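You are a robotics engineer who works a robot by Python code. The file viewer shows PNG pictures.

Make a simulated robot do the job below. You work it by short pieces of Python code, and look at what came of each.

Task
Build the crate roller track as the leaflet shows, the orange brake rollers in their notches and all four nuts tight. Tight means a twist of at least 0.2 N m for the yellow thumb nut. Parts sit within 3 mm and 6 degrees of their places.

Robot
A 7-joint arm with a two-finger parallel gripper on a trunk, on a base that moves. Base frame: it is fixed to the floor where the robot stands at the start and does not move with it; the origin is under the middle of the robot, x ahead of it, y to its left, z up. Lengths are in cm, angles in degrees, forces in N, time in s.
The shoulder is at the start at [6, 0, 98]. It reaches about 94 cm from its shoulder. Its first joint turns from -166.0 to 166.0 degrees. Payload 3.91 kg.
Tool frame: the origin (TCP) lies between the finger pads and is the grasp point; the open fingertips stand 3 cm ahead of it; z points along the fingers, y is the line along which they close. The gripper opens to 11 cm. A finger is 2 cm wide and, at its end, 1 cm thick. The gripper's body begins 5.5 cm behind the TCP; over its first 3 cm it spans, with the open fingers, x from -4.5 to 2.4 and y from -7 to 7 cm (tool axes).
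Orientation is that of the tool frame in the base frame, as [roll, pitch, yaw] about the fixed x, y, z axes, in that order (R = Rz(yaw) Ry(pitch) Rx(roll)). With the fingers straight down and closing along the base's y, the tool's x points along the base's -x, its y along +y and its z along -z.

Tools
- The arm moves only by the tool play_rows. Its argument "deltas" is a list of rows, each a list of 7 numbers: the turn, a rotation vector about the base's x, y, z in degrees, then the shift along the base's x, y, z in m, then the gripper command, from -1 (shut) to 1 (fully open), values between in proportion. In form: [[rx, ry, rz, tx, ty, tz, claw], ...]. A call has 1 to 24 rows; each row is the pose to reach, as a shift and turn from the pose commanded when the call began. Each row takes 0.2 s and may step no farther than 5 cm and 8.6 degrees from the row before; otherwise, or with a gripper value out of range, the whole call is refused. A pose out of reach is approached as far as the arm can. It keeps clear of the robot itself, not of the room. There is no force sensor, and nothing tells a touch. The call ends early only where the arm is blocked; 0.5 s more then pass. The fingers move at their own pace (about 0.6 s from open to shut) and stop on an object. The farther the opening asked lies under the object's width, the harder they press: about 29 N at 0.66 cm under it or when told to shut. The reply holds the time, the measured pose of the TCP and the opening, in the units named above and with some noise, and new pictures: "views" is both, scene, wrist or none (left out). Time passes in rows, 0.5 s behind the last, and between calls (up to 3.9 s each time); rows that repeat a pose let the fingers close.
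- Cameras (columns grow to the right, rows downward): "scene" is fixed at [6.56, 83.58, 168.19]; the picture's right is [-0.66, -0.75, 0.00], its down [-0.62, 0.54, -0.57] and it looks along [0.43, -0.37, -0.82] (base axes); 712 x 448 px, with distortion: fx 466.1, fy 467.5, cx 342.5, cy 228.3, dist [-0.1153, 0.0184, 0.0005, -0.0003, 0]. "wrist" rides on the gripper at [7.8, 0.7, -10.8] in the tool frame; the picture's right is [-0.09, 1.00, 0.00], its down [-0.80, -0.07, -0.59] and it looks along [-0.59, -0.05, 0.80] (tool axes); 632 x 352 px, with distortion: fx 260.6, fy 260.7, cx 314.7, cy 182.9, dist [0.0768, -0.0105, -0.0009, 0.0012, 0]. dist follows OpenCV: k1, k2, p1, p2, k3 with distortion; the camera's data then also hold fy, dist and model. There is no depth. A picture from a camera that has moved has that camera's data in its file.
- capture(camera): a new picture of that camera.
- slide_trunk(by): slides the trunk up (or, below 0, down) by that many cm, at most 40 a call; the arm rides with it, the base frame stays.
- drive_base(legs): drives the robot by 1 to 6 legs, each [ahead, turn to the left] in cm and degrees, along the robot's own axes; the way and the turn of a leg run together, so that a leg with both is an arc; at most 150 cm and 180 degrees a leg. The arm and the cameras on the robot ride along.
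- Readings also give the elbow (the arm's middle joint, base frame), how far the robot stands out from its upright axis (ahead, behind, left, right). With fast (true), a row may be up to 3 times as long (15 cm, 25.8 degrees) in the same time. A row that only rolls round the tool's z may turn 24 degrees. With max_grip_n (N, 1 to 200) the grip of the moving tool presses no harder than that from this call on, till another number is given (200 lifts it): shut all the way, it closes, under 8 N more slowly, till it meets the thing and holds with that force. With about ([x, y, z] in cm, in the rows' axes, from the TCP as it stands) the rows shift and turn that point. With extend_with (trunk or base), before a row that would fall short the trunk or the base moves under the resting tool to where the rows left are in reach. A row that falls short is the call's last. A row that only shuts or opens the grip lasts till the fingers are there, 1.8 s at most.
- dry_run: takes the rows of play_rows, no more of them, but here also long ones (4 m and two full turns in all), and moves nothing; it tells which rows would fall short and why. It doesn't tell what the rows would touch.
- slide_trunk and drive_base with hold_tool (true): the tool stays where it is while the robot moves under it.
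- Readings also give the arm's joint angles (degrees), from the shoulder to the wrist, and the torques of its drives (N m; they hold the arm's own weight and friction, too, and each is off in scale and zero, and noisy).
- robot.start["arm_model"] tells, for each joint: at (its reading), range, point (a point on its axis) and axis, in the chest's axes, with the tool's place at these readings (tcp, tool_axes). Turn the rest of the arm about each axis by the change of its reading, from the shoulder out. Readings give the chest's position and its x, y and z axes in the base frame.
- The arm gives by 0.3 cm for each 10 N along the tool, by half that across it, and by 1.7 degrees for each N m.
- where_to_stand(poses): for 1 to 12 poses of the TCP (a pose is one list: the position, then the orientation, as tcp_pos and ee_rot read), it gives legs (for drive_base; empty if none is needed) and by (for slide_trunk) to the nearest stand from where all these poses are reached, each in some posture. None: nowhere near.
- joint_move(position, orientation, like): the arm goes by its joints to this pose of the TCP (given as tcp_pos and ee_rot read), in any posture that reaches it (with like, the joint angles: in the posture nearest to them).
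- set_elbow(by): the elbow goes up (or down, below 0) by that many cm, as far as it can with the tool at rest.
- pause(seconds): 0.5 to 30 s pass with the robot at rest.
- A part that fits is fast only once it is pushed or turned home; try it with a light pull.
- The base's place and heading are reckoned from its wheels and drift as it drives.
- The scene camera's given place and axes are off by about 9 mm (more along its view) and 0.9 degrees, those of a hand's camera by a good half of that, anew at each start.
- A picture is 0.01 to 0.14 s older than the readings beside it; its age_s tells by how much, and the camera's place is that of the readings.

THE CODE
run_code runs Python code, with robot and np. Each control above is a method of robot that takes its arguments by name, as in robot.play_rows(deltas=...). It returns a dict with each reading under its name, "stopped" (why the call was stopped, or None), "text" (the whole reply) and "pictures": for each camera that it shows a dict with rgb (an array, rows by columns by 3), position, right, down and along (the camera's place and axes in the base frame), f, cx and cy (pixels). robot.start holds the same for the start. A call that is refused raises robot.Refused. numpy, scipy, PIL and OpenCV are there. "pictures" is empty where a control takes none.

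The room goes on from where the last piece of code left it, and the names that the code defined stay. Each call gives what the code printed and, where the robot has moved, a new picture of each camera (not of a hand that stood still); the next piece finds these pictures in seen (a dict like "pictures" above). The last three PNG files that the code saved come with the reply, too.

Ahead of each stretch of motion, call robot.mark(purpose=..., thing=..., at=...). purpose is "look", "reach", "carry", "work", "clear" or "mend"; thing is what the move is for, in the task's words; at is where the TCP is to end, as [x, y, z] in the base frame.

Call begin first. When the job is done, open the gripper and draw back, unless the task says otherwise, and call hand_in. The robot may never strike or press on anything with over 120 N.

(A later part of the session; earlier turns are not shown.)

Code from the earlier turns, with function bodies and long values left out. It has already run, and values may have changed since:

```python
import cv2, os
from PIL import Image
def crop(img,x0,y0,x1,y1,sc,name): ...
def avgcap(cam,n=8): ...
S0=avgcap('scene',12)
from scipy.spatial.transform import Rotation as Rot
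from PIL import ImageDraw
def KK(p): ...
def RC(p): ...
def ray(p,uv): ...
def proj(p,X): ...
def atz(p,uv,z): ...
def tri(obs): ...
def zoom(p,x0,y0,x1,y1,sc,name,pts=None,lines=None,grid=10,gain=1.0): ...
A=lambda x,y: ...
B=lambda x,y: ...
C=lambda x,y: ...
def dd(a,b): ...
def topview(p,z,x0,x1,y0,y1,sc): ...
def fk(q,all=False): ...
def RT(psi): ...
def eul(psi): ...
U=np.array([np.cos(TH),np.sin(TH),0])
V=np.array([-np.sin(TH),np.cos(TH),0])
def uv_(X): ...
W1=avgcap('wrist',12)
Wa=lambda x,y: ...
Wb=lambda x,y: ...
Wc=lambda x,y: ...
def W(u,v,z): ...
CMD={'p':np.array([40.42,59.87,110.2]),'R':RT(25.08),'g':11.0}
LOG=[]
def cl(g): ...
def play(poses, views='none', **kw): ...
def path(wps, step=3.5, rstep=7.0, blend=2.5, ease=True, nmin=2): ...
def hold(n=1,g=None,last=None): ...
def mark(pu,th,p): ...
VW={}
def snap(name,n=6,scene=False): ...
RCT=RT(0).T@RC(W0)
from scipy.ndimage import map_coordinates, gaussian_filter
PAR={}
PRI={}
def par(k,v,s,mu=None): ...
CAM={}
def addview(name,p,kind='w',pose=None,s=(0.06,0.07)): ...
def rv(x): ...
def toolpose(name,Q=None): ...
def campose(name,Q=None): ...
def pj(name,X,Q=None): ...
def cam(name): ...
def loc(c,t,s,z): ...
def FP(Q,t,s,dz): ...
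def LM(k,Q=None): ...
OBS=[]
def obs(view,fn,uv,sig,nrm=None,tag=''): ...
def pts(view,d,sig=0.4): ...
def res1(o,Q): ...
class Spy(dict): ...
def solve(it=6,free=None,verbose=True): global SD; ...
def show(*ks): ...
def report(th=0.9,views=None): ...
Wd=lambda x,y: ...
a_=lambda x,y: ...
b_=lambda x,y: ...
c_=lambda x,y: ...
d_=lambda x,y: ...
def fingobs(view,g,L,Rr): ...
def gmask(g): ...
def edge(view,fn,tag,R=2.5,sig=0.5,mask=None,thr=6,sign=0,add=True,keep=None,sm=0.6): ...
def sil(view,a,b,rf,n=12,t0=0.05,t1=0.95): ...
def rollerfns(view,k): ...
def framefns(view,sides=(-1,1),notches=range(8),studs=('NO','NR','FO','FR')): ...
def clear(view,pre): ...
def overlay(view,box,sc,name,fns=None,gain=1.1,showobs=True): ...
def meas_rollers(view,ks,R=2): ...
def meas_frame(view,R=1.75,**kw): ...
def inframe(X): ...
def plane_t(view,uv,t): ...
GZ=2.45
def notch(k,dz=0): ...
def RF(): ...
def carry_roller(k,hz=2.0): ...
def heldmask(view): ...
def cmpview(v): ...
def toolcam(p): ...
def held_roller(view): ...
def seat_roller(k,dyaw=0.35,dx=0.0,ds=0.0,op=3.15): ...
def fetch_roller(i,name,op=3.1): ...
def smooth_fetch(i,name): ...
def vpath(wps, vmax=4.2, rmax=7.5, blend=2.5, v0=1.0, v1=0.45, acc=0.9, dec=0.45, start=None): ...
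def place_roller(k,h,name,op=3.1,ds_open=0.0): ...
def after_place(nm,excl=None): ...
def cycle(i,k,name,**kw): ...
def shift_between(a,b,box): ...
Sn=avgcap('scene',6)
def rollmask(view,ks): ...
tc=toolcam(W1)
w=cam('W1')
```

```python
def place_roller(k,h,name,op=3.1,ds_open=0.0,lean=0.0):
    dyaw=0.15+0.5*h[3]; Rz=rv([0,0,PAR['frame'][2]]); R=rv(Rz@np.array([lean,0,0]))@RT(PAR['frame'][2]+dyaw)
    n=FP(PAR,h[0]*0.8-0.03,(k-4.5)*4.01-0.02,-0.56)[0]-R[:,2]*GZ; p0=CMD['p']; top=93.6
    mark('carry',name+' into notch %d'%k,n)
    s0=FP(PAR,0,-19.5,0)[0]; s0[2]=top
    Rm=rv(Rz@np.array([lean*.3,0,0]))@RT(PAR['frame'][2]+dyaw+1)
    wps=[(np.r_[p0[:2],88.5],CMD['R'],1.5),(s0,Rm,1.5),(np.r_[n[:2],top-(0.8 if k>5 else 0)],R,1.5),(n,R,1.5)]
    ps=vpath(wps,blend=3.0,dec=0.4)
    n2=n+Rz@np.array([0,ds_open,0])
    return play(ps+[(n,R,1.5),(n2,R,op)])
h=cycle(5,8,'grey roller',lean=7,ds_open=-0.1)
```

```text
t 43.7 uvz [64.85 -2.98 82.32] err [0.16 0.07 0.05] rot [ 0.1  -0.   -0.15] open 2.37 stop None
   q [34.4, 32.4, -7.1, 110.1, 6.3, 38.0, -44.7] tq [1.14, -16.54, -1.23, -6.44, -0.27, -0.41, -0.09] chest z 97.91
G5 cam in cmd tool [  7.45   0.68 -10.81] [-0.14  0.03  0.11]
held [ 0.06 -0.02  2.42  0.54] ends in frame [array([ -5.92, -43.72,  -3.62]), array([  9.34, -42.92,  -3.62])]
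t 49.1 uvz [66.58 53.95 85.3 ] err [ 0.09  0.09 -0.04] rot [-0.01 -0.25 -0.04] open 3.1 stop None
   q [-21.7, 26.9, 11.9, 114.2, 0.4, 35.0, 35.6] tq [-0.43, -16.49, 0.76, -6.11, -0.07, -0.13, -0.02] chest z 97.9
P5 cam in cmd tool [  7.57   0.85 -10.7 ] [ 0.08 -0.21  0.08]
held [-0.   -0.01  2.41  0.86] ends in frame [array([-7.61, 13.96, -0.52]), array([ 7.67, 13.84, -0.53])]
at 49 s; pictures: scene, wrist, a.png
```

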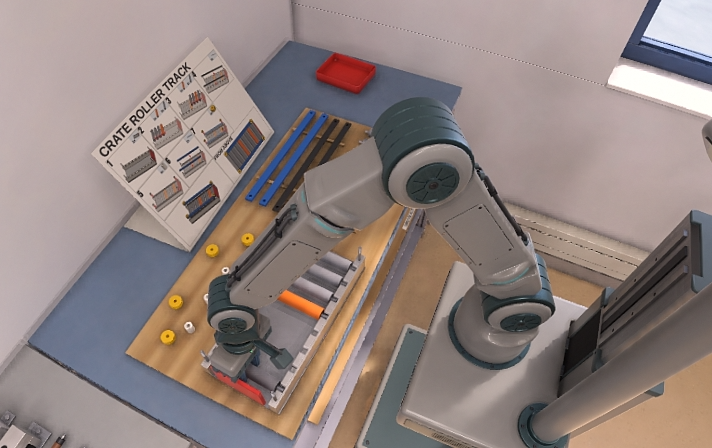

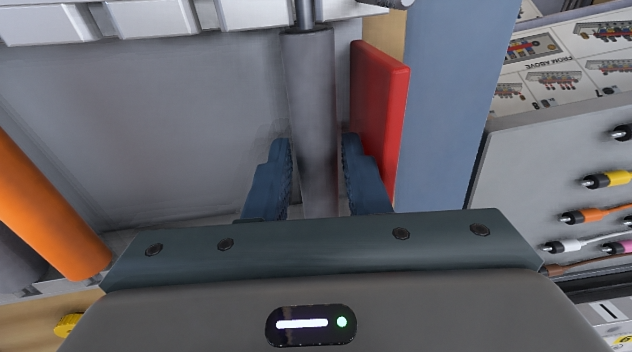

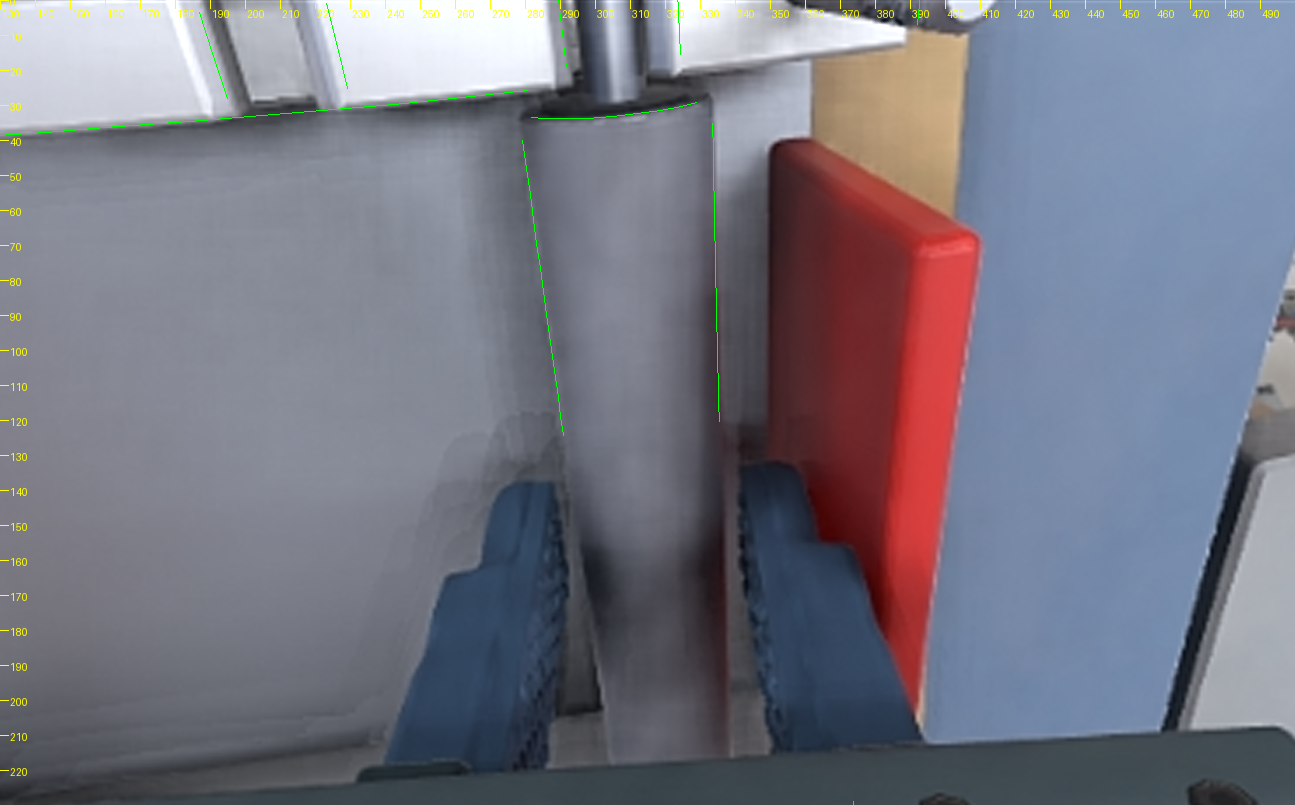

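```python
_vp=vpath
def vpath(wps,**kw):
    kw.setdefault('vmax',4.8); return _vp(wps,**kw)
print(len(smooth_fetch(6,'orange brake roller')))
h=cycle(6,7,'orange brake roller')
```

```text
22
t 53.9 uvz [64.89 -7.38 82.23] err [ 0.2  -0.11 -0.04] rot [ 0.1  -0.   -0.05] open 2.39 stop None
   q [39.3, 35.5, -6.0, 103.9, 5.7, 41.0, -47.7] tq [0.93, -17.6, -0.72, -6.42, -0.16, -0.23, -0.1] chest z 97.91
G6 cam in cmd tool [  7.35   0.74 -10.83] [-0.21 -0.16  0.12]
held [ 0.13 -0.02  2.4   0.19] ends in frame [array([ -5.71, -47.98,  -3.6 ]), array([  9.54, -47.09,  -3.6 ])]
t 58.6 uvz [66.45 50.35 85.3 ] err [ 0.14  0.09 -0.06] rot [ 0.09 -0.11 -0.17] open 3.06 stop None
   q [-20.5, 26.0, 11.6, 115.3, -7.7, 39.3, 41.0] tq [-0.14, -15.98, 1.0, -6.41, -0.07, 0.09, -0.02] chest z 97.9
P6 cam in cmd tool [  7.41   0.69 -10.86] [-0.17 -0.01  0.02]
held [ 0.13 -0.06  2.45  0.37] ends in frame [array([-7.7 ,  9.96, -0.56]), array([ 7.58,  9.93, -0.56])]
at 59 s; pictures: scene, wrist, a.png
```

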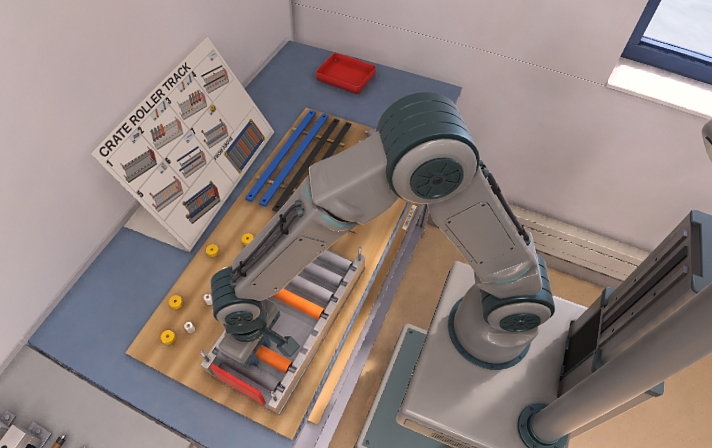

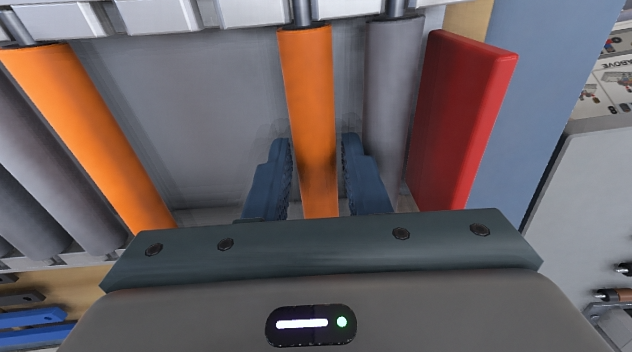

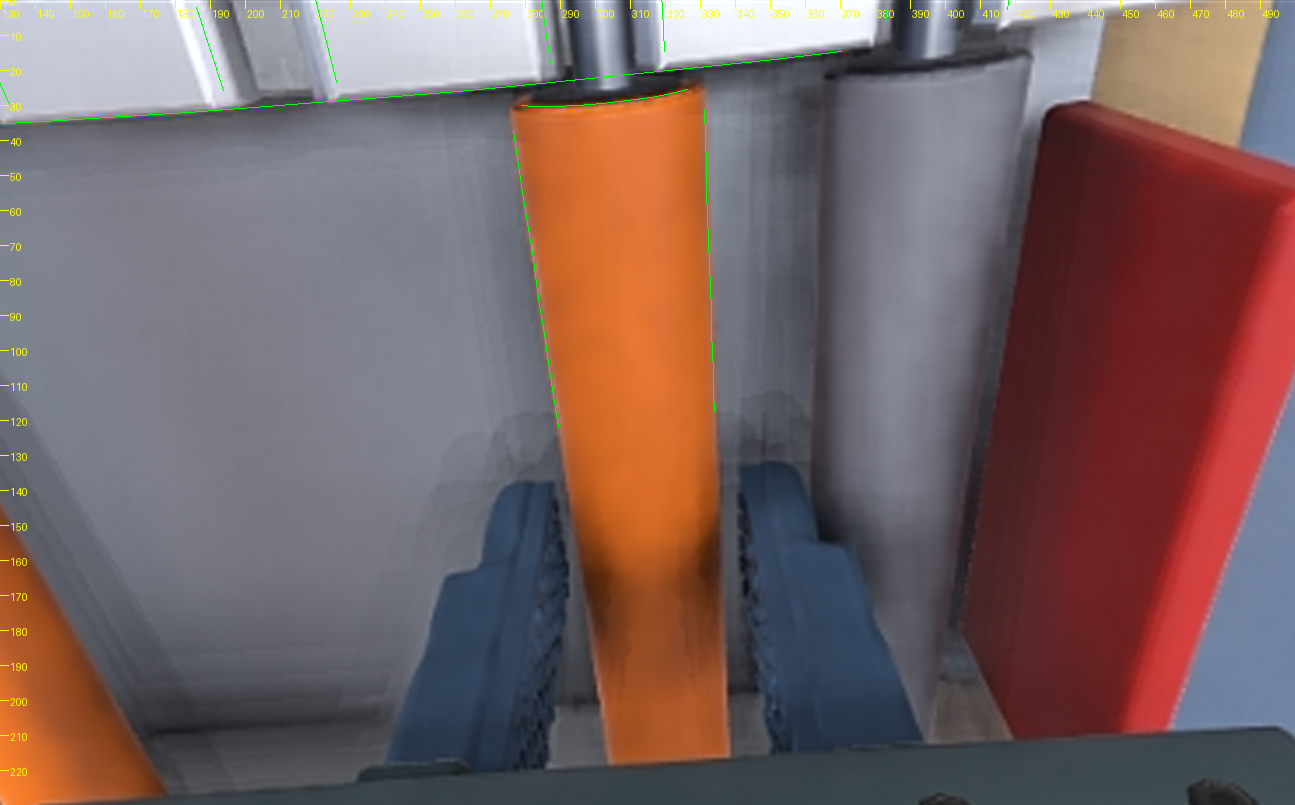

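```python
h=cycle(7,6,'grey roller')
```

```text
t 63.7 uvz [ 64.89 -11.41  82.37] err [0.19 0.13 0.1 ] rot [ 0.1   0.3  -0.05] open 2.36 stop None
   q [43.6, 38.6, -4.7, 97.5, 4.1, 44.3, -49.5] tq [0.83, -19.88, -1.37, -7.29, -0.29, -0.26, -0.09] chest z 97.91
G7 cam in cmd tool [  7.42   0.79 -10.86] [-0.03  0.22  0.12]
held [ 0.08 -0.01  2.42  0.36] ends in frame [array([ -5.38, -52.2 ,  -3.62]), array([  9.87, -51.36,  -3.62])]
t 68.4 uvz [66.22 46.45 85.37] err [0.2  0.2  0.01] rot [-0.09  0.21  0.04] open 3.07 stop None
   q [-15.4, 23.8, 12.3, 119.2, -8.1, 37.9, 36.9] tq [0.21, -15.07, 1.04, -6.28, -0.06, 0.12, -0.09] chest z 97.9
P7 cam in cmd tool [  7.46   0.86 -10.89] [0.13 0.1  0.15]
held [ 0.05 -0.15  2.43  0.42] ends in frame [array([-7.66,  5.85, -0.54]), array([ 7.62,  5.83, -0.54])]
at 68 s; pictures: scene, wrist, a.png
```

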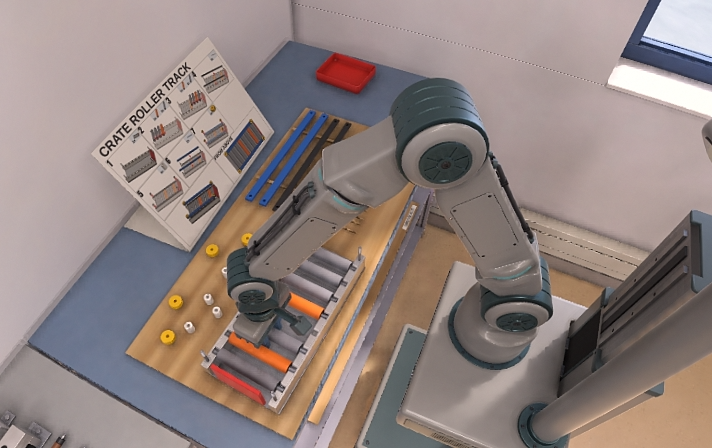

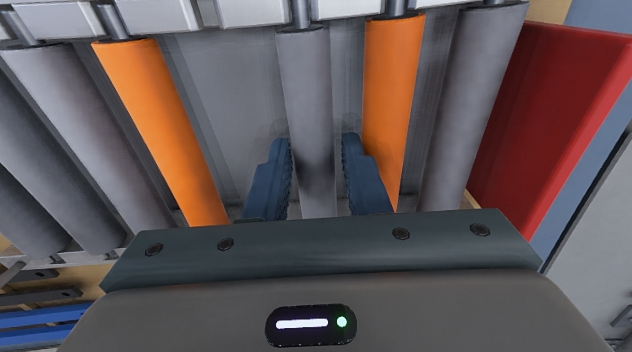

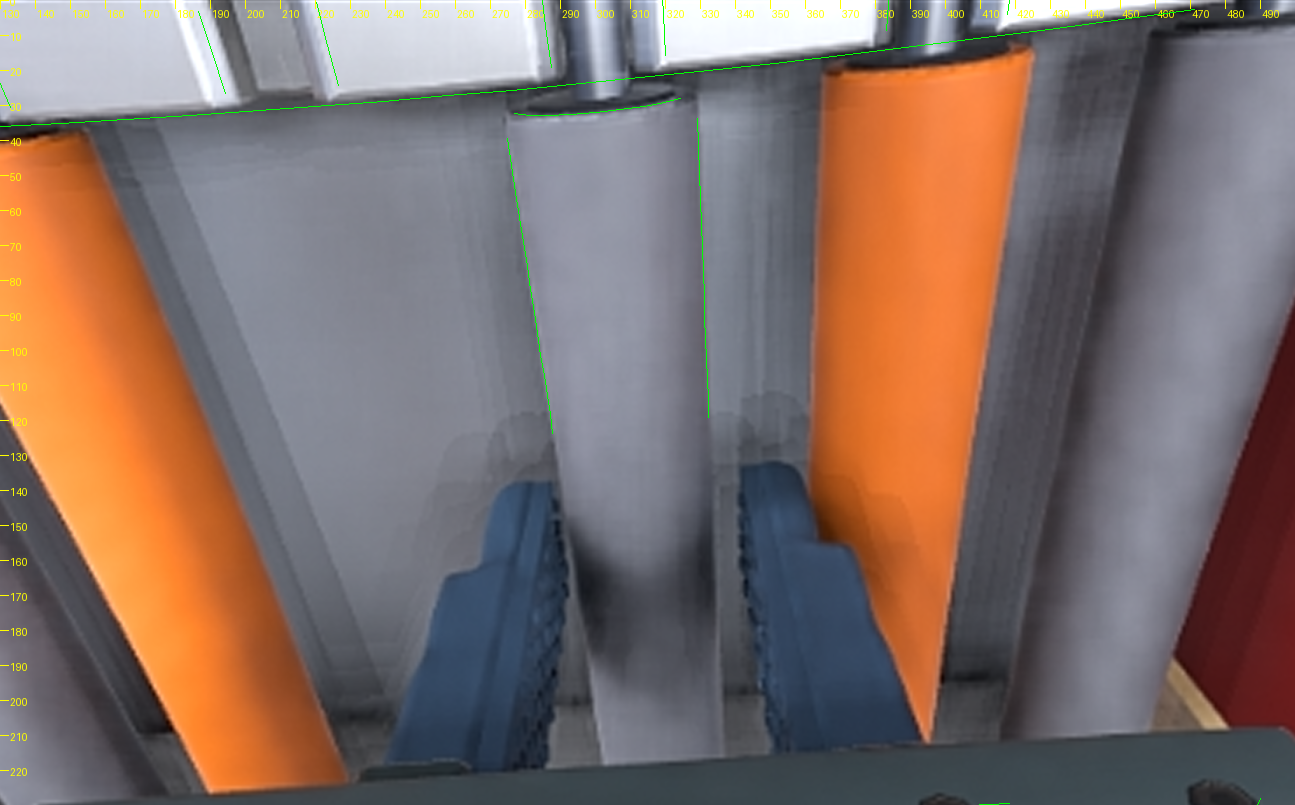

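```python
r=play(smooth_fetch(8,'grey roller'))
p=snap('G8'); addview('G8',p); heldmask('G8'); h,F=held_roller('G8')
if not(r['stopped'] or not 2.3<r['opening']<2.5 or abs(h[0])>.3 or abs(h[1])>.15 or abs(h[3])>1):
    Rz=rv([0,0,PAR['frame'][2]]); R=RT(PAR['frame'][2]+0.15+0.5*h[3]); n=FP(PAR,h[0]*.8-.05,2.0-0.1,GZ-0.56)[0]
    mark('carry','grey roller into notch 5',n); s0=FP(PAR,0,-19.5,0)[0]; s0[2]=93.6
    ps=vpath([(np.r_[CMD['p'][:2],88.5],CMD['R'],1.5),(s0,R,1.5),(np.r_[n[:2],93.4],R,1.5),(n,R,1.5)],blend=3.0,dec=0.4)
    r=play(ps+[(n,R,1.5),(n,R,3.0)]); after_place('P8')
```

```text
t 73.5 uvz [ 64.9  -15.78  82.22] err [ 0.17 -0.01 -0.05] rot [0.2  0.2  0.05] open 2.39 stop None
   q [48.6, 42.4, -2.0, 89.7, 1.8, 48.1, -50.6] tq [0.76, -21.46, -0.32, -7.57, -0.16, -0.08, -0.09] chest z 97.87
G8 cam in cmd tool [  7.41   0.72 -10.85] [-0.08  0.17  0.15]
held [ 0.03 -0.01  2.4  -0.05] ends in frame [array([ -5.05, -56.47,  -3.6 ]), array([ 10.2 , -55.52,  -3.6 ])]
t 78.7 uvz [65.81 42.13 85.42] err [ 0.1  -0.04  0.06] rot [-0.19  0.11  0.05] open 2.98 stop None
   q [-8.8, 21.7, 13.9, 123.1, -8.9, 36.2, 33.0] tq [-0.06, -14.42, 0.97, -5.87, -0.07, 0.05, -0.05] chest z 97.87
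P8 cam in cmd tool [  7.58   0.74 -10.76] [0.17 0.15 0.07]
held [-0.02 -0.    2.43  0.22] ends in frame [array([-7.65,  1.91, -0.54]), array([ 7.63,  1.88, -0.54])]
at 79 s; pictures: scene, wrist, a.png
```

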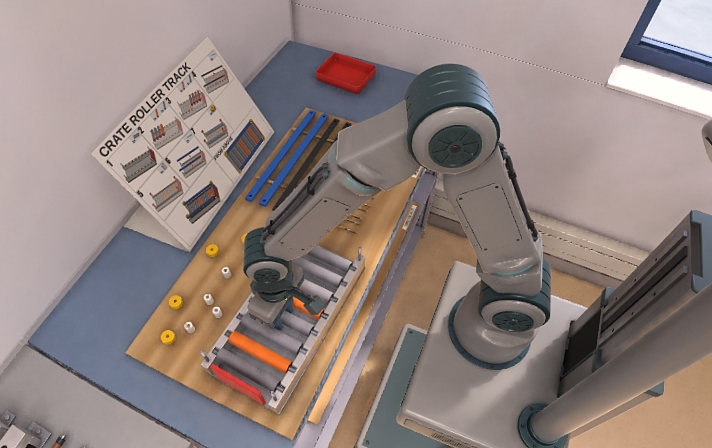

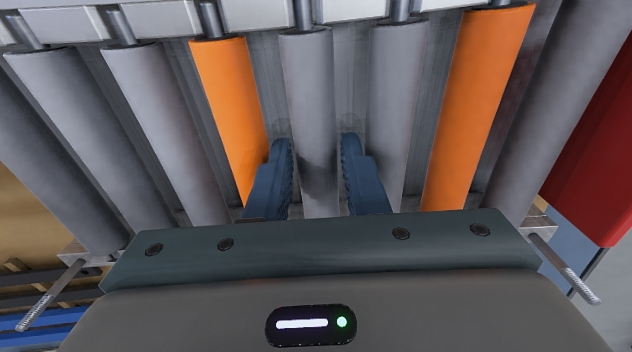

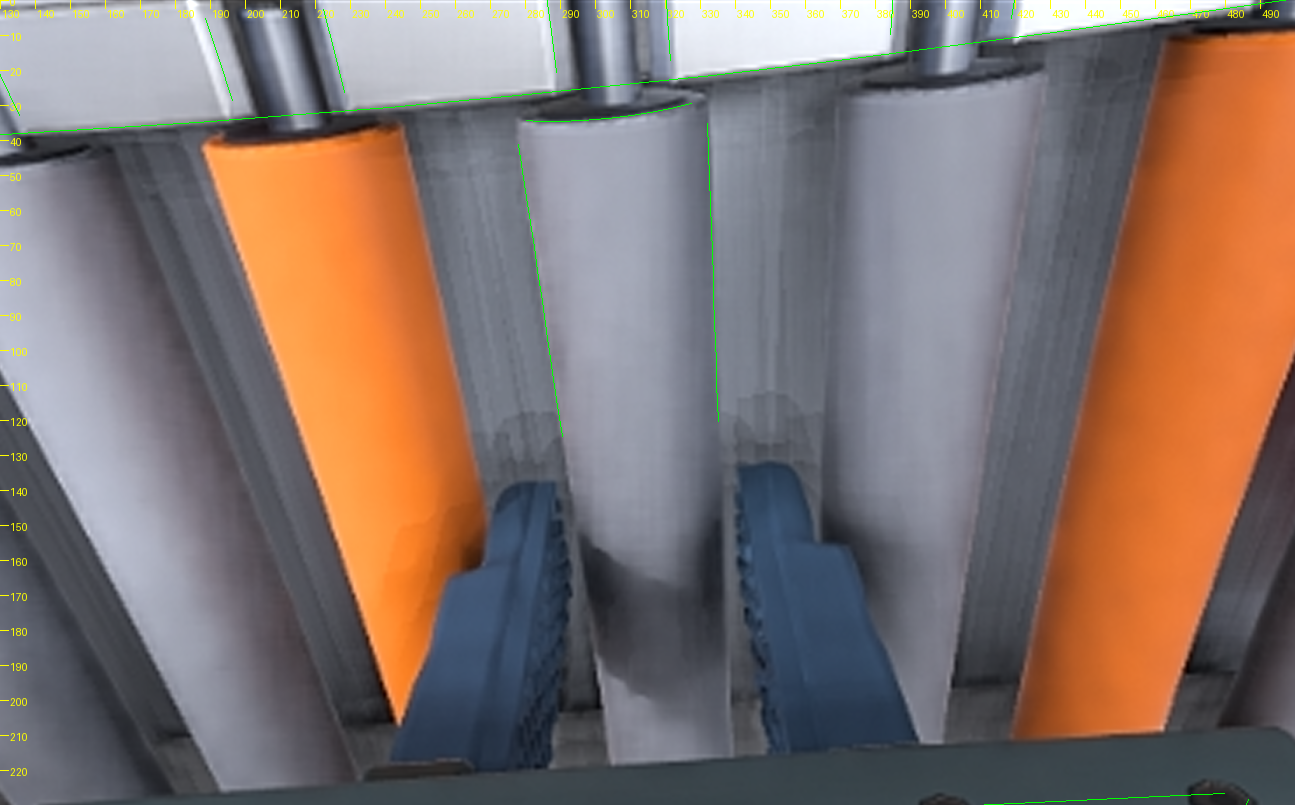

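```python
E=[];ER=[]
for L in LOG:
    E.append(uv_(np.array(L['r']['tcp_pos'])-L['p'])); ER.append(uv_(np.degrees(Rot.from_matrix(Rot.from_euler('xyz',L['r']['ee_rot'],degrees=True).as_matrix()@L['R'].T).as_rotvec())))
print(np.mean(E,0),np.std(E,0),np.mean(ER,0),np.std(ER,0))
D=[];DR=[];E2=[];ER2=[]
for v,p in VW.items():
    if 'cmd' not in p: continue
    t,R=p['cmd']; D.append(uv_(p['position']-(t+R@np.array([7.45,.75,-10.83])))); DR.append(uv_(np.degrees(Rot.from_matrix(RC(p)@(R@RCT).T).as_rotvec())))
    E2.append(uv_(np.array(p['r']['tcp_pos'])-t)); ER2.append(uv_(np.degrees(Rot.from_matrix(Rot.from_euler('xyz',p['r']['ee_rot'],degrees=True).as_matrix()@R.T).as_rotvec())))
D,DR,E2,ER2=map(np.array,(D,DR,E2,ER2)); print(D.mean(0),D.std(0),DR.mean(0),DR.std(0)); print('cov',[round(np.cov(D[:,i],E2[:,i])[0,1]**.5 if np.cov(D[:,i],E2[:,i])[0,1]>0 else 0,3) for i in range(3)],[round(max(np.cov(DR[:,i],ER2[:,i])[0,1],0)**.5,3) for i in range(3)])
ims=[Image.fromarray(VW[v]['rgb']) for v in('G3','G4','G5','G6','G7','G8')]
M=Image.new('RGB',(632*2,352*3))
for i,im in enumerate(ims): M.paste(im,(632*(i%2),352*(i//2)))
M.save('a.png')
zoom(VW['P7'],0,240,110,352,10,'b.png',gain=1.8)
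```

```text
[ 0.17  0.04 -0.  ] [0.07 0.09 0.08] [0.07 0.06 0.  ] [0.1  0.14 0.09]
[ 0.01 -0.01 -0.02] [0.08 0.07 0.06] [ 0.03  0.04 -0.04] [0.12 0.12 0.13]
cov [np.float64(0.045), np.float64(0.03), np.float64(0.05)] [np.float64(0.097), np.float64(0.116), np.float64(0.095)]
at 79 s; pictures: a.png, b.png
```

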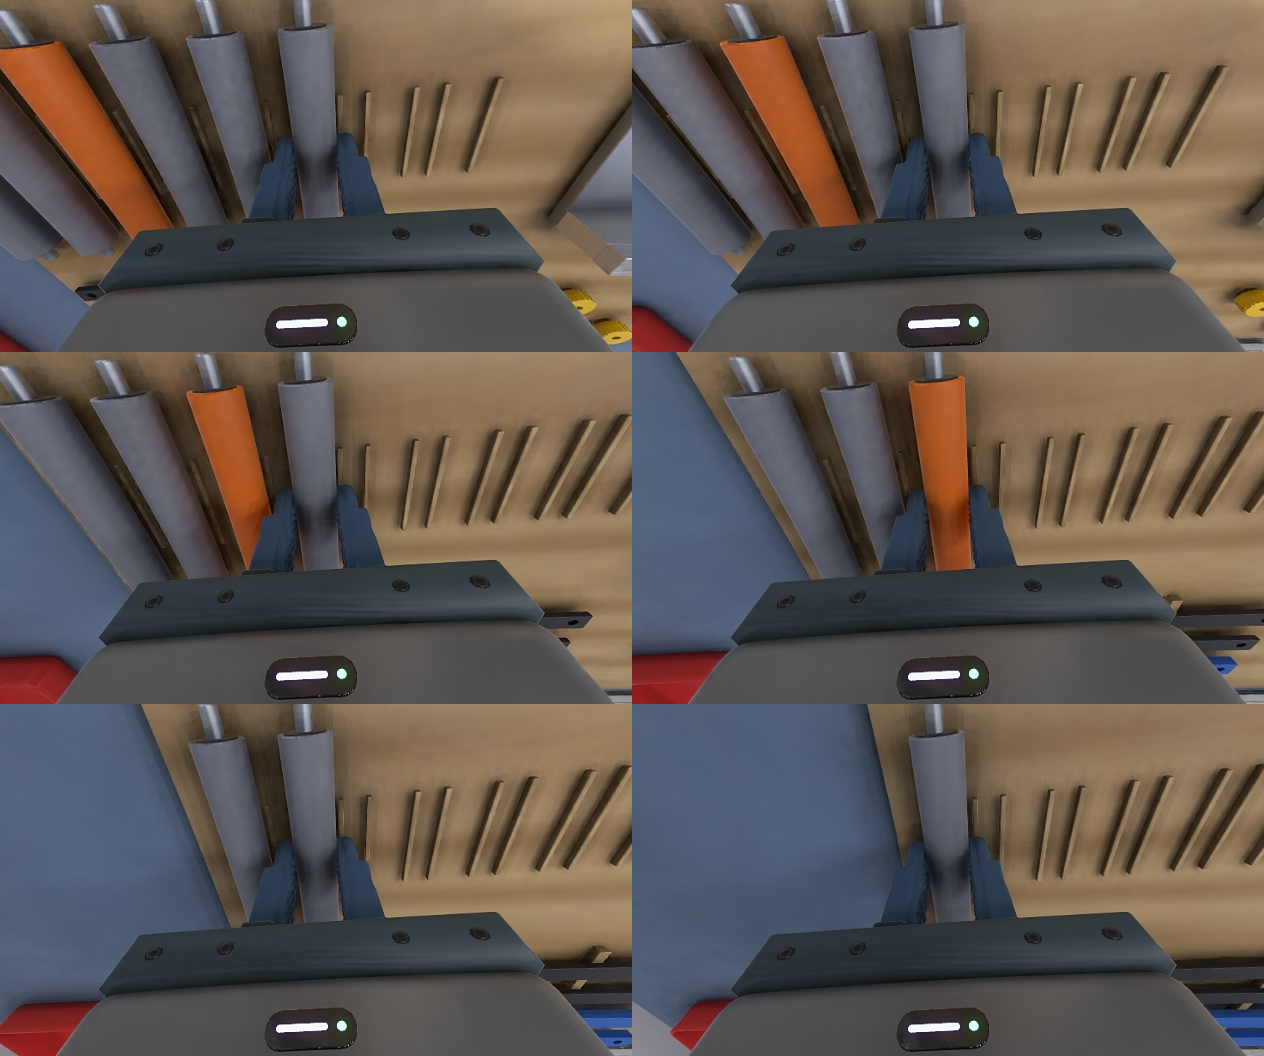

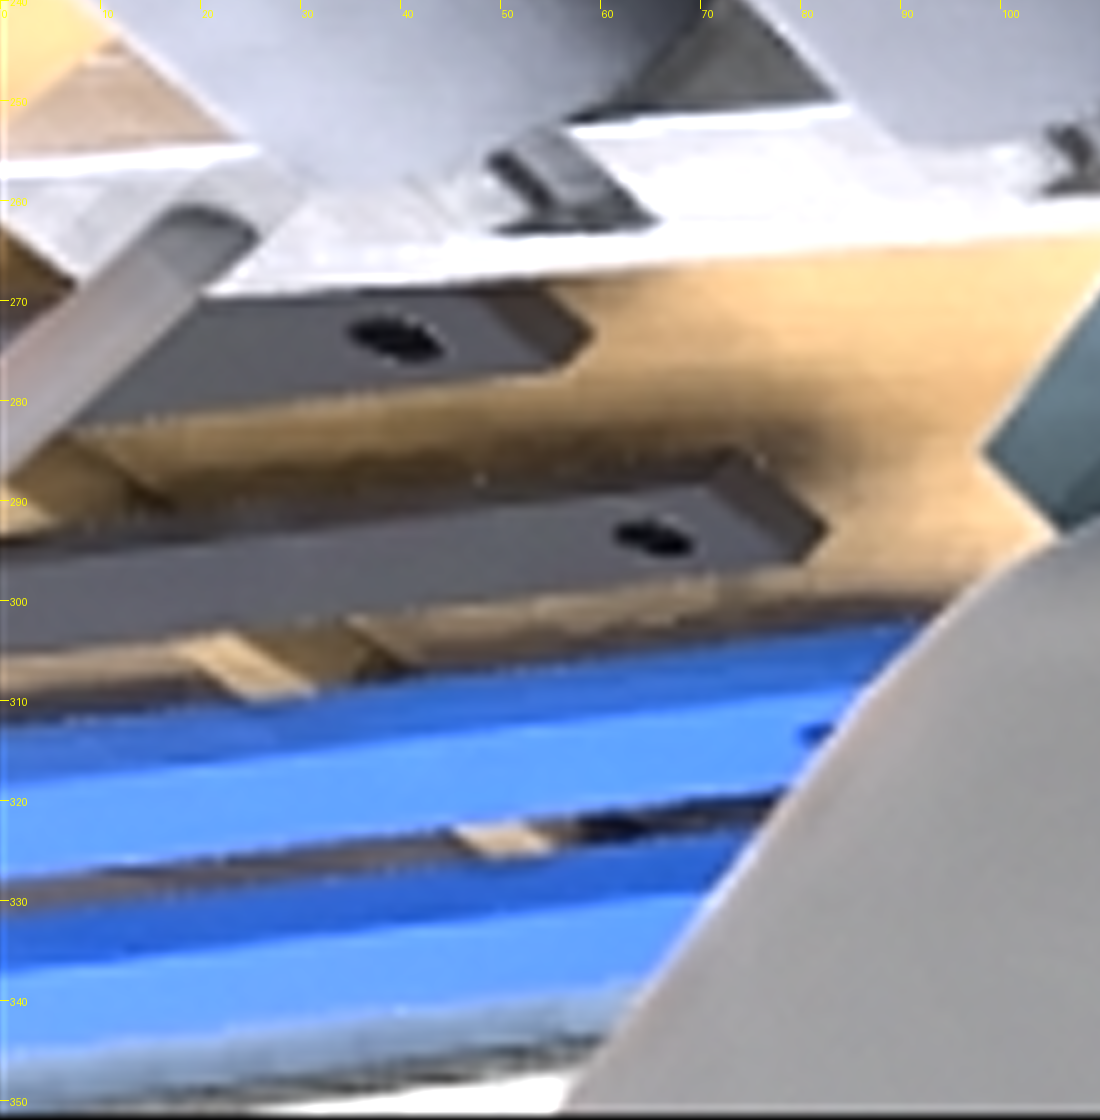

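```python
PICB=RT(23).T@(-0.04*U-0.02*V+np.array([0,0,-0.04]))
def setprior(v):
    c=CAM[v]; p=c['p']; t,R=c['pose']
    dr1=np.degrees(Rot.from_matrix(RC(p)@(R@RCT).T).as_rotvec())-R@PICB
    dr2=np.degrees(Rot.from_matrix(Rot.from_euler('xyz',p['r']['ee_rot'],degrees=True).as_matrix()@R.T).as_rotvec())
    d2=np.array(p['r']['tcp_pos'])-t-(0.17*U+0.04*V)
    Rm=rv((dr1+dr2)/2)@R
    d1=p['position']-(t+Rm@np.array([7.62,.70,-10.80]))-(0.17*U+0.04*V)
    mu=np.r_[0.5*(d1+d2)/2,0.9*(dr1+dr2)/2]
    par('v_'+v,mu,[.045]*3+[.06]*3); return d1,d2
dd_=[]
for v in CAM:
    if 'r' in CAM[v]['p']: dd_.append([uv_(x) for x in setprior(v)])
print(np.mean(dd_,0))
PRI['v_W1'][0][3:]=0.06*U+0.06*V
par('hd',[0.36,0.8,17.4,0.35,0.65],[.1,.2,.4,.2,.2])  # hole radius, half width, half length, thickness black, blue
def circ(cf,rf,a0=0,a1=360,n=17): 
    th=np.radians(np.linspace(a0,a1,n)); D=np.c_[np.cos(th),np.sin(th),0*th]
    return lambda Q:cf(Q)+rf(Q)*D
def hole(view,k,R=2):
    clear(view,k); return edge(view,circ(lambda Q:LM(k,Q),lambda Q:Q['hd'][0]),k+'_c',R=R,sig=0.3,thr=3,sm=0.5)
def stud(view,k,R=2,t0=.1,t1=.9):
    clear(view,'F_st'+k)
    return [edge(view,f,'F_st%s%d'%(k,j),R=R,sig=0.4) for j,f in enumerate(sil(view,lambda Q:LM(k,Q),lambda Q:LM(k+'t',Q),lambda Q:Q['fd'][3],12,t0,t1))]
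solve(3)
def sheet(items,name,half=14,sc=10,ncol=5,gain=1.5):
    n=len(items); S=int(2*half*sc); M=Image.new('RGB',(S*ncol,S*((n+ncol-1)//ncol)))
    for i,(v,X,fns,lab) in enumerate(items):
        c=pj(v,X)[0]; im=overlay(v,(c[0]-half,c[1]-half,c[0]+half,c[1]+half),sc,None,fns,gain=gain,showobs=False); ImageDraw.Draw(im).text((30,S-14),v+' '+lab,fill=(255,0,0)); M.paste(im,(S*(i%ncol),S*(i//ncol)))
    M.save(name)
def visible(v,X,m=5):
    c=CAM[v]
    if 'mask' not in c: c['mask']=gmask(c['p']['r']['opening'] if 'r' in c['p'] else 11)
    o,R=campose(v); Y=(X[0]-o)@R
    if Y[2]<1 or np.hypot(Y[0],Y[1])>1.5*Y[2]: return False
    u=pj(v,X)[0]
    return m<u[0]<632-m and m<u[1]<352-m and c['mask'][int(u[1]),int(u[0])]==0
HC=[(v,k) for v in CAM if CAM[v]['kind']=='w' and v!='W0' for k in('k1a','k1b','k2a','k2b','b1a','b1b','b2a','b2b') if visible(v,LM(k))]
sheet([(v,LM(k),[circ(lambda Q,k=k:LM(k,Q),lambda Q:Q['hd'][0])],k) for v,k in HC],'a.png',half=11,sc=10,ncol=7)
SC=[(v,k) for v in CAM if CAM[v]['kind']=='w' and v!='W0' for k in('NO','NR','FO','FR') if visible(v,LM(k+'t'))]
sheet([(v,LM(k+'t'),[circ(lambda Q,k=k:LM(k+'t',Q),lambda Q:Q['fd'][3])]+sil(v,lambda Q,k=k:LM(k,Q),lambda Q,k=k:LM(k+'t',Q),lambda Q:Q['fd'][3],12,0,1),k) for v,k in SC],'b.png',half=24,sc=8,ncol=4,gain=1.1)
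```

```text
[[ 0.    0.01 -0.  ]
 [-0.    0.   -0.  ]]
at 79 s; pictures: a.png, b.png
```

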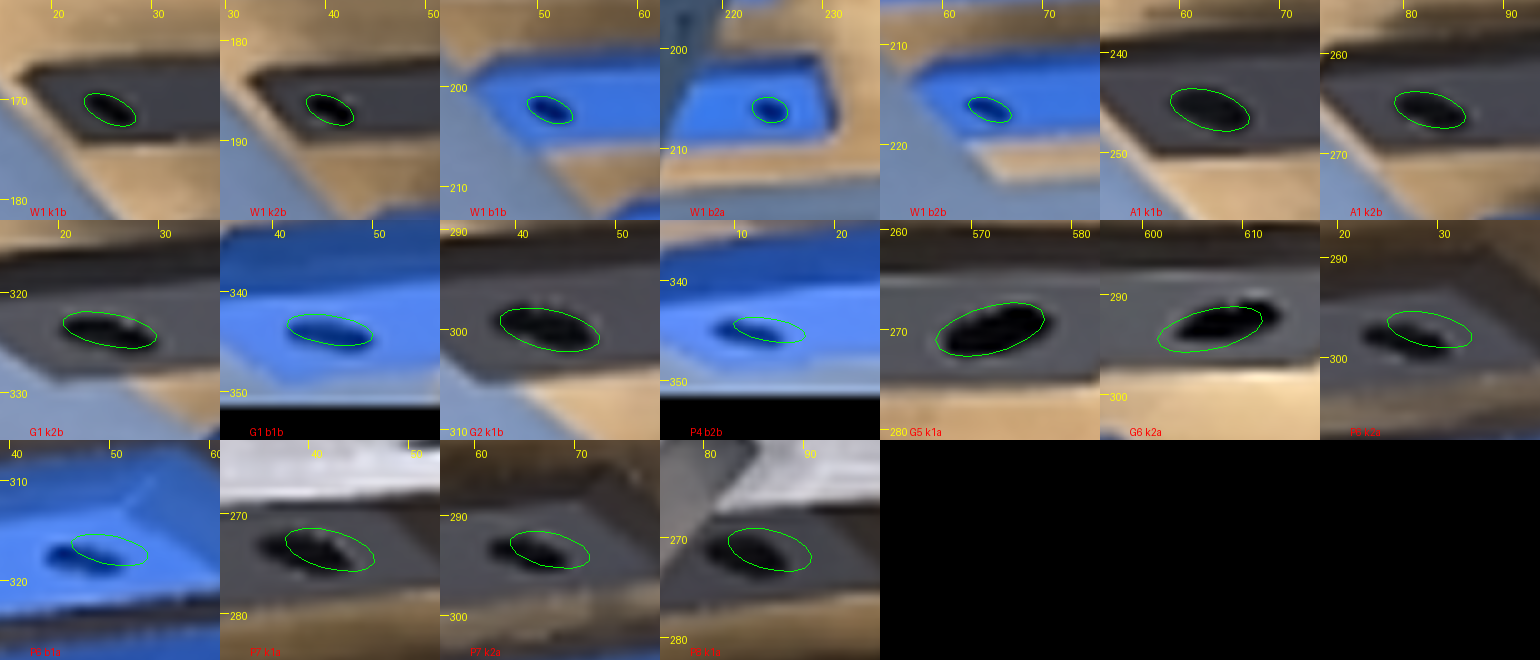

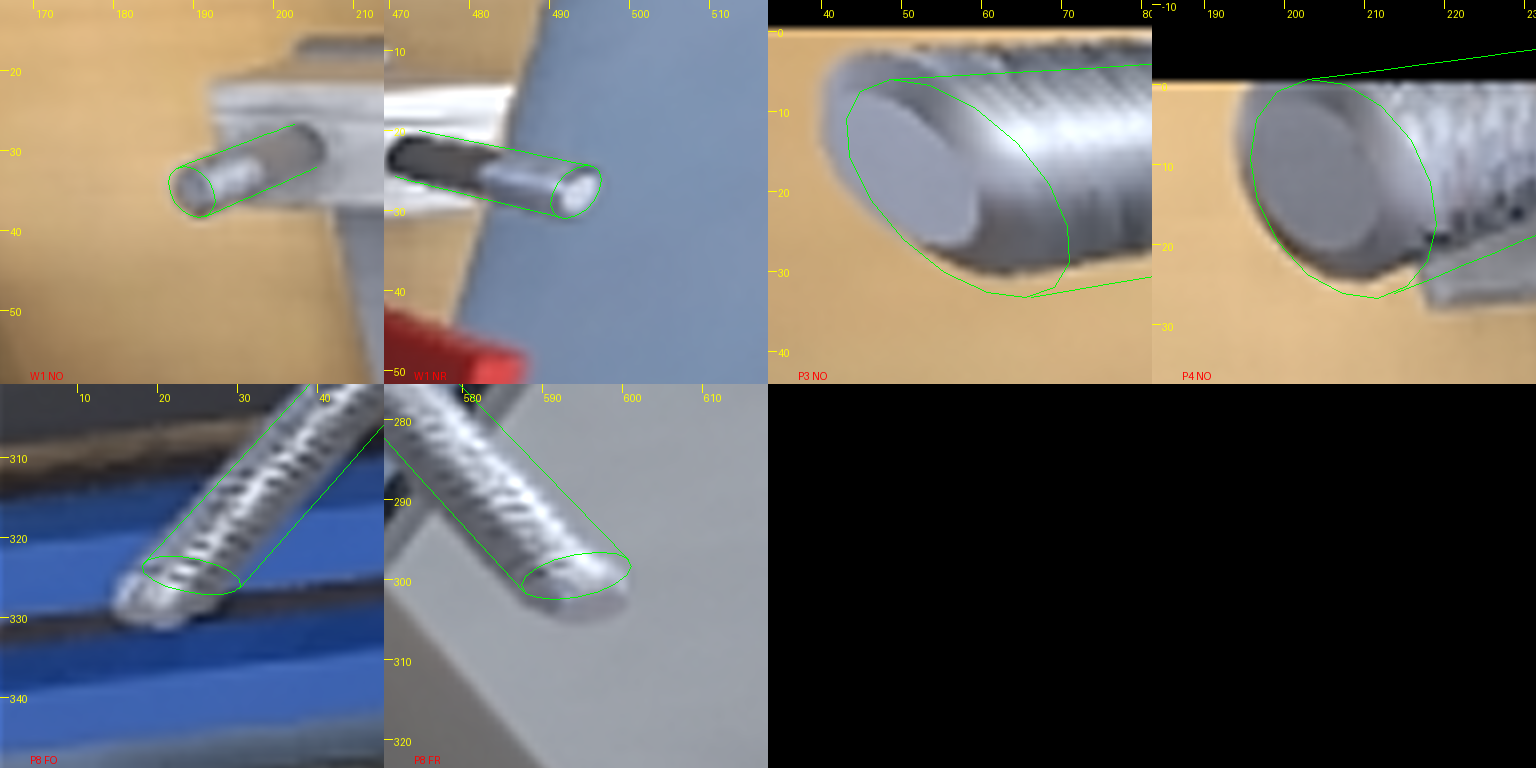

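```python
def blob(view,cf,r,R=3.5,dark=True):
    # centre of a dark disc: match of a filled ellipse against its ring
    g=CAM[view]['p']['rgbf'].mean(2); th=np.linspace(0,2*np.pi,24,endpoint=False); D=np.c_[np.cos(th),np.sin(th),0*th]; C0=cf(PAR)
    c=pj(view,C0)[0]; inn=np.concatenate([pj(view,C0+r*f*D) for f in(.55,.8)]); out=np.concatenate([pj(view,C0+r*f*D) for f in(1.2,1.45)])
    def sc(d): 
        f=lambda q:map_coordinates(g,[q[:,1]+d[1],q[:,0]+d[0]],order=3,prefilter=False,mode='nearest').mean()
        return (f(out)-f(inn))*(1 if dark else -1)
    best=np.zeros(2)
    for rng,st in((R,.5),(.5,.1),(.1,.025)):
        gr=np.arange(-rng,rng+1e-6,st); cand=[best+[a,b] for a in gr for b in gr]; best=cand[int(np.argmax([sc(d) for d in cand]))]
    return c+best,best
def holept(view,k,R=3.5,r=0.34,sig=0.3):
    uv,d=blob(view,lambda Q:LM(k,Q),r,R); OBS[:]=[o for o in OBS if not(o['v']==view and o['tag']==k)]; obs(view,lambda Q:LM(k,Q),uv,sig,tag=k); return d
for v,k in HC: print(v,k,holept(v,k),end='; ')
for k in('k1a','k1b','k2a','k2b','b1a','b1b','b2a','b2b'): print(k,holept('S0',k,R=1,sig=.25),end='; ')
print()
def tile(v,k,i,x,y,half=24,sc=8,ncol=4): 
    c=pj(v,LM(k))[0]; S=2*half*sc; return c+(np.array([x-S*(i%ncol),y-S*(i//ncol)])-S/2)/sc
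for v,k,i,x,y in [('P3','NOt',2,912,172),('P4','NOt',3,1314,174),('P8','FOt',4,150,613),('P8','FRt',5,583,608)]: obs(v,lambda Q,k=k:LM(k,Q),tile(v,k,i,x,y),0.6,tag=k)
par('intr',[0,0,0,0],[.003,.7,.7,.003])
def pj(name,X,Q=None):
    Q=Q or PAR; o,R=campose(name,Q); p=CAM[name]['p']; Y=(np.atleast_2d(X)-o)@R
    I=Q['intr'] if CAM[name]['kind']=='w' else np.zeros(4)
    x=Y[:,0]/Y[:,2];y=Y[:,1]/Y[:,2];r2=x*x+y*y;k1,k2,p1,p2,_=p['dist'];f=1+(k1+I[3])*r2+k2*r2*r2
    return np.c_[p['f']*(1+I[0])*(x*f+2*p1*x*y+p2*(r2+2*x*x))+p['cx']+I[1],p['fy']*(1+I[0])*(y*f+p1*(r2+2*y*y)+2*p2*x*y)+p['cy']+I[2]]
for o in OBS: o.pop('dep',None)
solve(5)
for v,k in [('P3','NO'),('P4','NO'),('P8','FO'),('P8','FR'),('G2','FO'),('P2','FR'),('P1','NO'),('H1','NO'),('P7','FO')]: stud(v,k,R=2.5)
solve(5)
np.set_printoptions(precision=3)
show('he_t','he_r','intr','fing','frame','zt','fd','nd','zs','k1','k2','b1','b2'); report(0.9)
```

```text
W1 k1b [ 0.02 -0.1 ]; W1 k2b [ 0.15 -0.05]; W1 b1b [ 0.02 -0.  ]; W1 b2a [0.05 0.12]; W1 b2b [-0.13 -0.13]; A1 k1b [ 0.27 -0.08]; A1 k2b [0.2  0.07]; G1 k2b [-0.23  0.47]; G1 b1b [0.05 0.57]; G2 k1b [-0.55 -0.3 ]; P4 b2b [-2.25  0.37]; G5 k1a [0.77 0.15]; G6 k2a [ 1.95 -0.85]; P6 k2a [-2.38  1.07]; P6 b1a [-2.65  0.97]; P7 k1a [-2.55  0.35]; P7 k2a [-2.23  0.45]; P8 k1a [-2.7   0.47]; k1a [-0.8 -0.7]; k1b [-0.3 -1.6]; k2a [-0.1  -0.13]; k2b [-0.33 -1.57]; b1a [ 0.05 -0.05]; b1b [-0.03  0.15]; b2a [0.05 0.05]; b2b [-0.18  0.1 ]; 
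he_t [  7.93    0.599 -11.396] +- [0.076 0.028 0.1  ]
he_r [-0.133  0.083  0.052] +- [0.043 0.104 0.064]
intr [ 0.    -0.089 -0.263 -0.   ] +- [0.002 0.301 0.544 0.001]
fing [0.892 0.05  3.008] +- [0.058 0.025 0.04 ]
frame [42.98  63.779 20.811] +- [0.07  0.037 0.065]
zt [83.604] +- [0.1]
fd [16.317  7.391  4.802  0.291] +- [0.022 0.015 0.036 0.003]
nd [ 4.     0.696  0.79   0.413  0.833 17.598] +- [0.006 0.005 0.009 0.018 0.02  0.038]
zs [79.783 80.114 80.209 80.794] +- [0.103 0.11  0.118 0.115]
k1 [ 70.511  32.647 114.387] +- [0.077 0.052 0.094]
k2 [ 73.81   34.146 114.356] +- [0.08  0.055 0.096]
b1 [ 77.11   35.464 114.361] +- [0.096 0.061 0.114]
b2 [ 80.557  37.116 114.344] +- [0.097 0.064 0.133]
 big A1 r2n [-1.344 -0.644]
 big A1 Er2_4 (7, np.float64(0.6), np.float64(0.7))
 big A1 Er4_4 (6, np.float64(0.27), np.float64(0.99))
 big W1 F_n-1_0_-1 (3, np.float64(-2.16), np.float64(0.11))
 big W1 F_n-1_1_-1 (3, np.float64(-1.61), np.float64(0.19))
 big W1 F_n-1_2_-1 (3, np.float64(-1.2), np.float64(0.18))
 big W1 F_n1_0_-1 (3, np.float64(1.67), np.float64(0.09))
 big W1 F_n1_1_-1 (3, np.float64(1.54), np.float64(0.15))
 big W1 F_n1_2_-1 (3, np.float64(1.27), np.float64(0.16))
 big W1 F_n1_3_1 (3, np.float64(-0.88), np.float64(0.38))
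 big W1 F_n1_6_1 (3, np.float64(-1.42), np.float64(0.68))
 big W1 F_stNO0 (8, np.float64(-0.45), np.float64(0.97))
 big H1 F_n-1_0_1 (3, np.float64(-0.67), np.float64(0.92))
 big G1 Er2_0 (7, np.float64(0.86), np.float64(0.41))
 big P1 F_in-1 (9, np.float64(0.35), np.float64(0.83))
 big P1 F_n-1_1_1 [ 1.329 -0.78 ]
 big S0 k1b [0.09  1.636]
 big S0 k2b [0.063 1.624]
 big P1 F_stNO1 (4, np.float64(-0.68), np.float64(1.08))
 big H1 F_stNO1 (11, np.float64(-0.4), np.float64(0.92))
at 79 s; pictures: none, as the robot has not moved
```

```python
OBS[:]=[o for o in OBS if not(o['v']=='S0' and o['tag'] in('k1a','k1b','k2a','k2b')) and not(o['v']=='W1' and o['tag'].startswith('F_n') and not o['tag'].startswith('F_nb'))]
pts('S0',{'k1a':A(386,780),'k1b':A(784,169),'k2a':A(293,745),'k2b':A(702,142)},0.35)
solve(4); show('he_t','he_r','frame','zt','fd','zs','k1','k2')
c=LM('k1c')[0]; print(uv_(c))
Rs=RT(114.38); hv=np.r_[c[:2],95.5]+V*1.0
mark('reach','black strip',c+[0,0,2.4])
p0=CMD['p']
ps=vpath([(np.r_[p0[:2],93],CMD['R'],3.0),(W(72,22,96),RT(68),3.0),(hv,Rs,3.0)],blend=[3.5,8],dec=0.7,rmax=8.3)
print(len(ps))
r=play(ps)
p=snap('K1h',8,scene=True); addview('K1h',p); setprior('K1h')
overlay('K1h',(0,0,632,260),2.4,'a.png',[circ(lambda Q,k=k:LM(k,Q),lambda Q:0.34) for k in('k1a','k2a','b1a','b2a','nut1','nut2','nut3','sp1','NOt','FOt','NO')],showobs=False)
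```

```text
he_t [  7.929   0.593 -11.398] +- [0.076 0.031 0.1  ]
he_r [-0.149  0.076  0.036] +- [0.044 0.105 0.064]
frame [42.978 63.783 20.801] +- [0.069 0.037 0.066]
zt [83.616] +- [0.099]
fd [16.319  7.388  4.795  0.291] +- [0.022 0.015 0.036 0.003]
zs [79.79  80.115 80.219 80.801] +- [0.103 0.11  0.118 0.115]
k1 [ 70.487  32.651 114.394] +- [0.078 0.052 0.094]
k2 [ 73.788  34.151 114.341] +- [0.08  0.055 0.099]
[77.681  0.48  79.79 ]
16
t 82.3 uvz [77.8    1.337 95.41 ] err [ 0.119 -0.143 -0.09 ] rot [0.1  0.2  0.12] open 2.98 stop None
   q [41.6, 33.3, 20.0, 84.5, -12.0, 64.6, -108.7] tq [0.03, -19.63, 2.05, -7.92, -0.17, -0.05, -0.05] chest z 97.92
K1h cam in cmd tool [  7.781   0.323 -10.87 ] [-0.267 -0.098 -0.033]
at 82 s; pictures: scene, wrist, a.png
```

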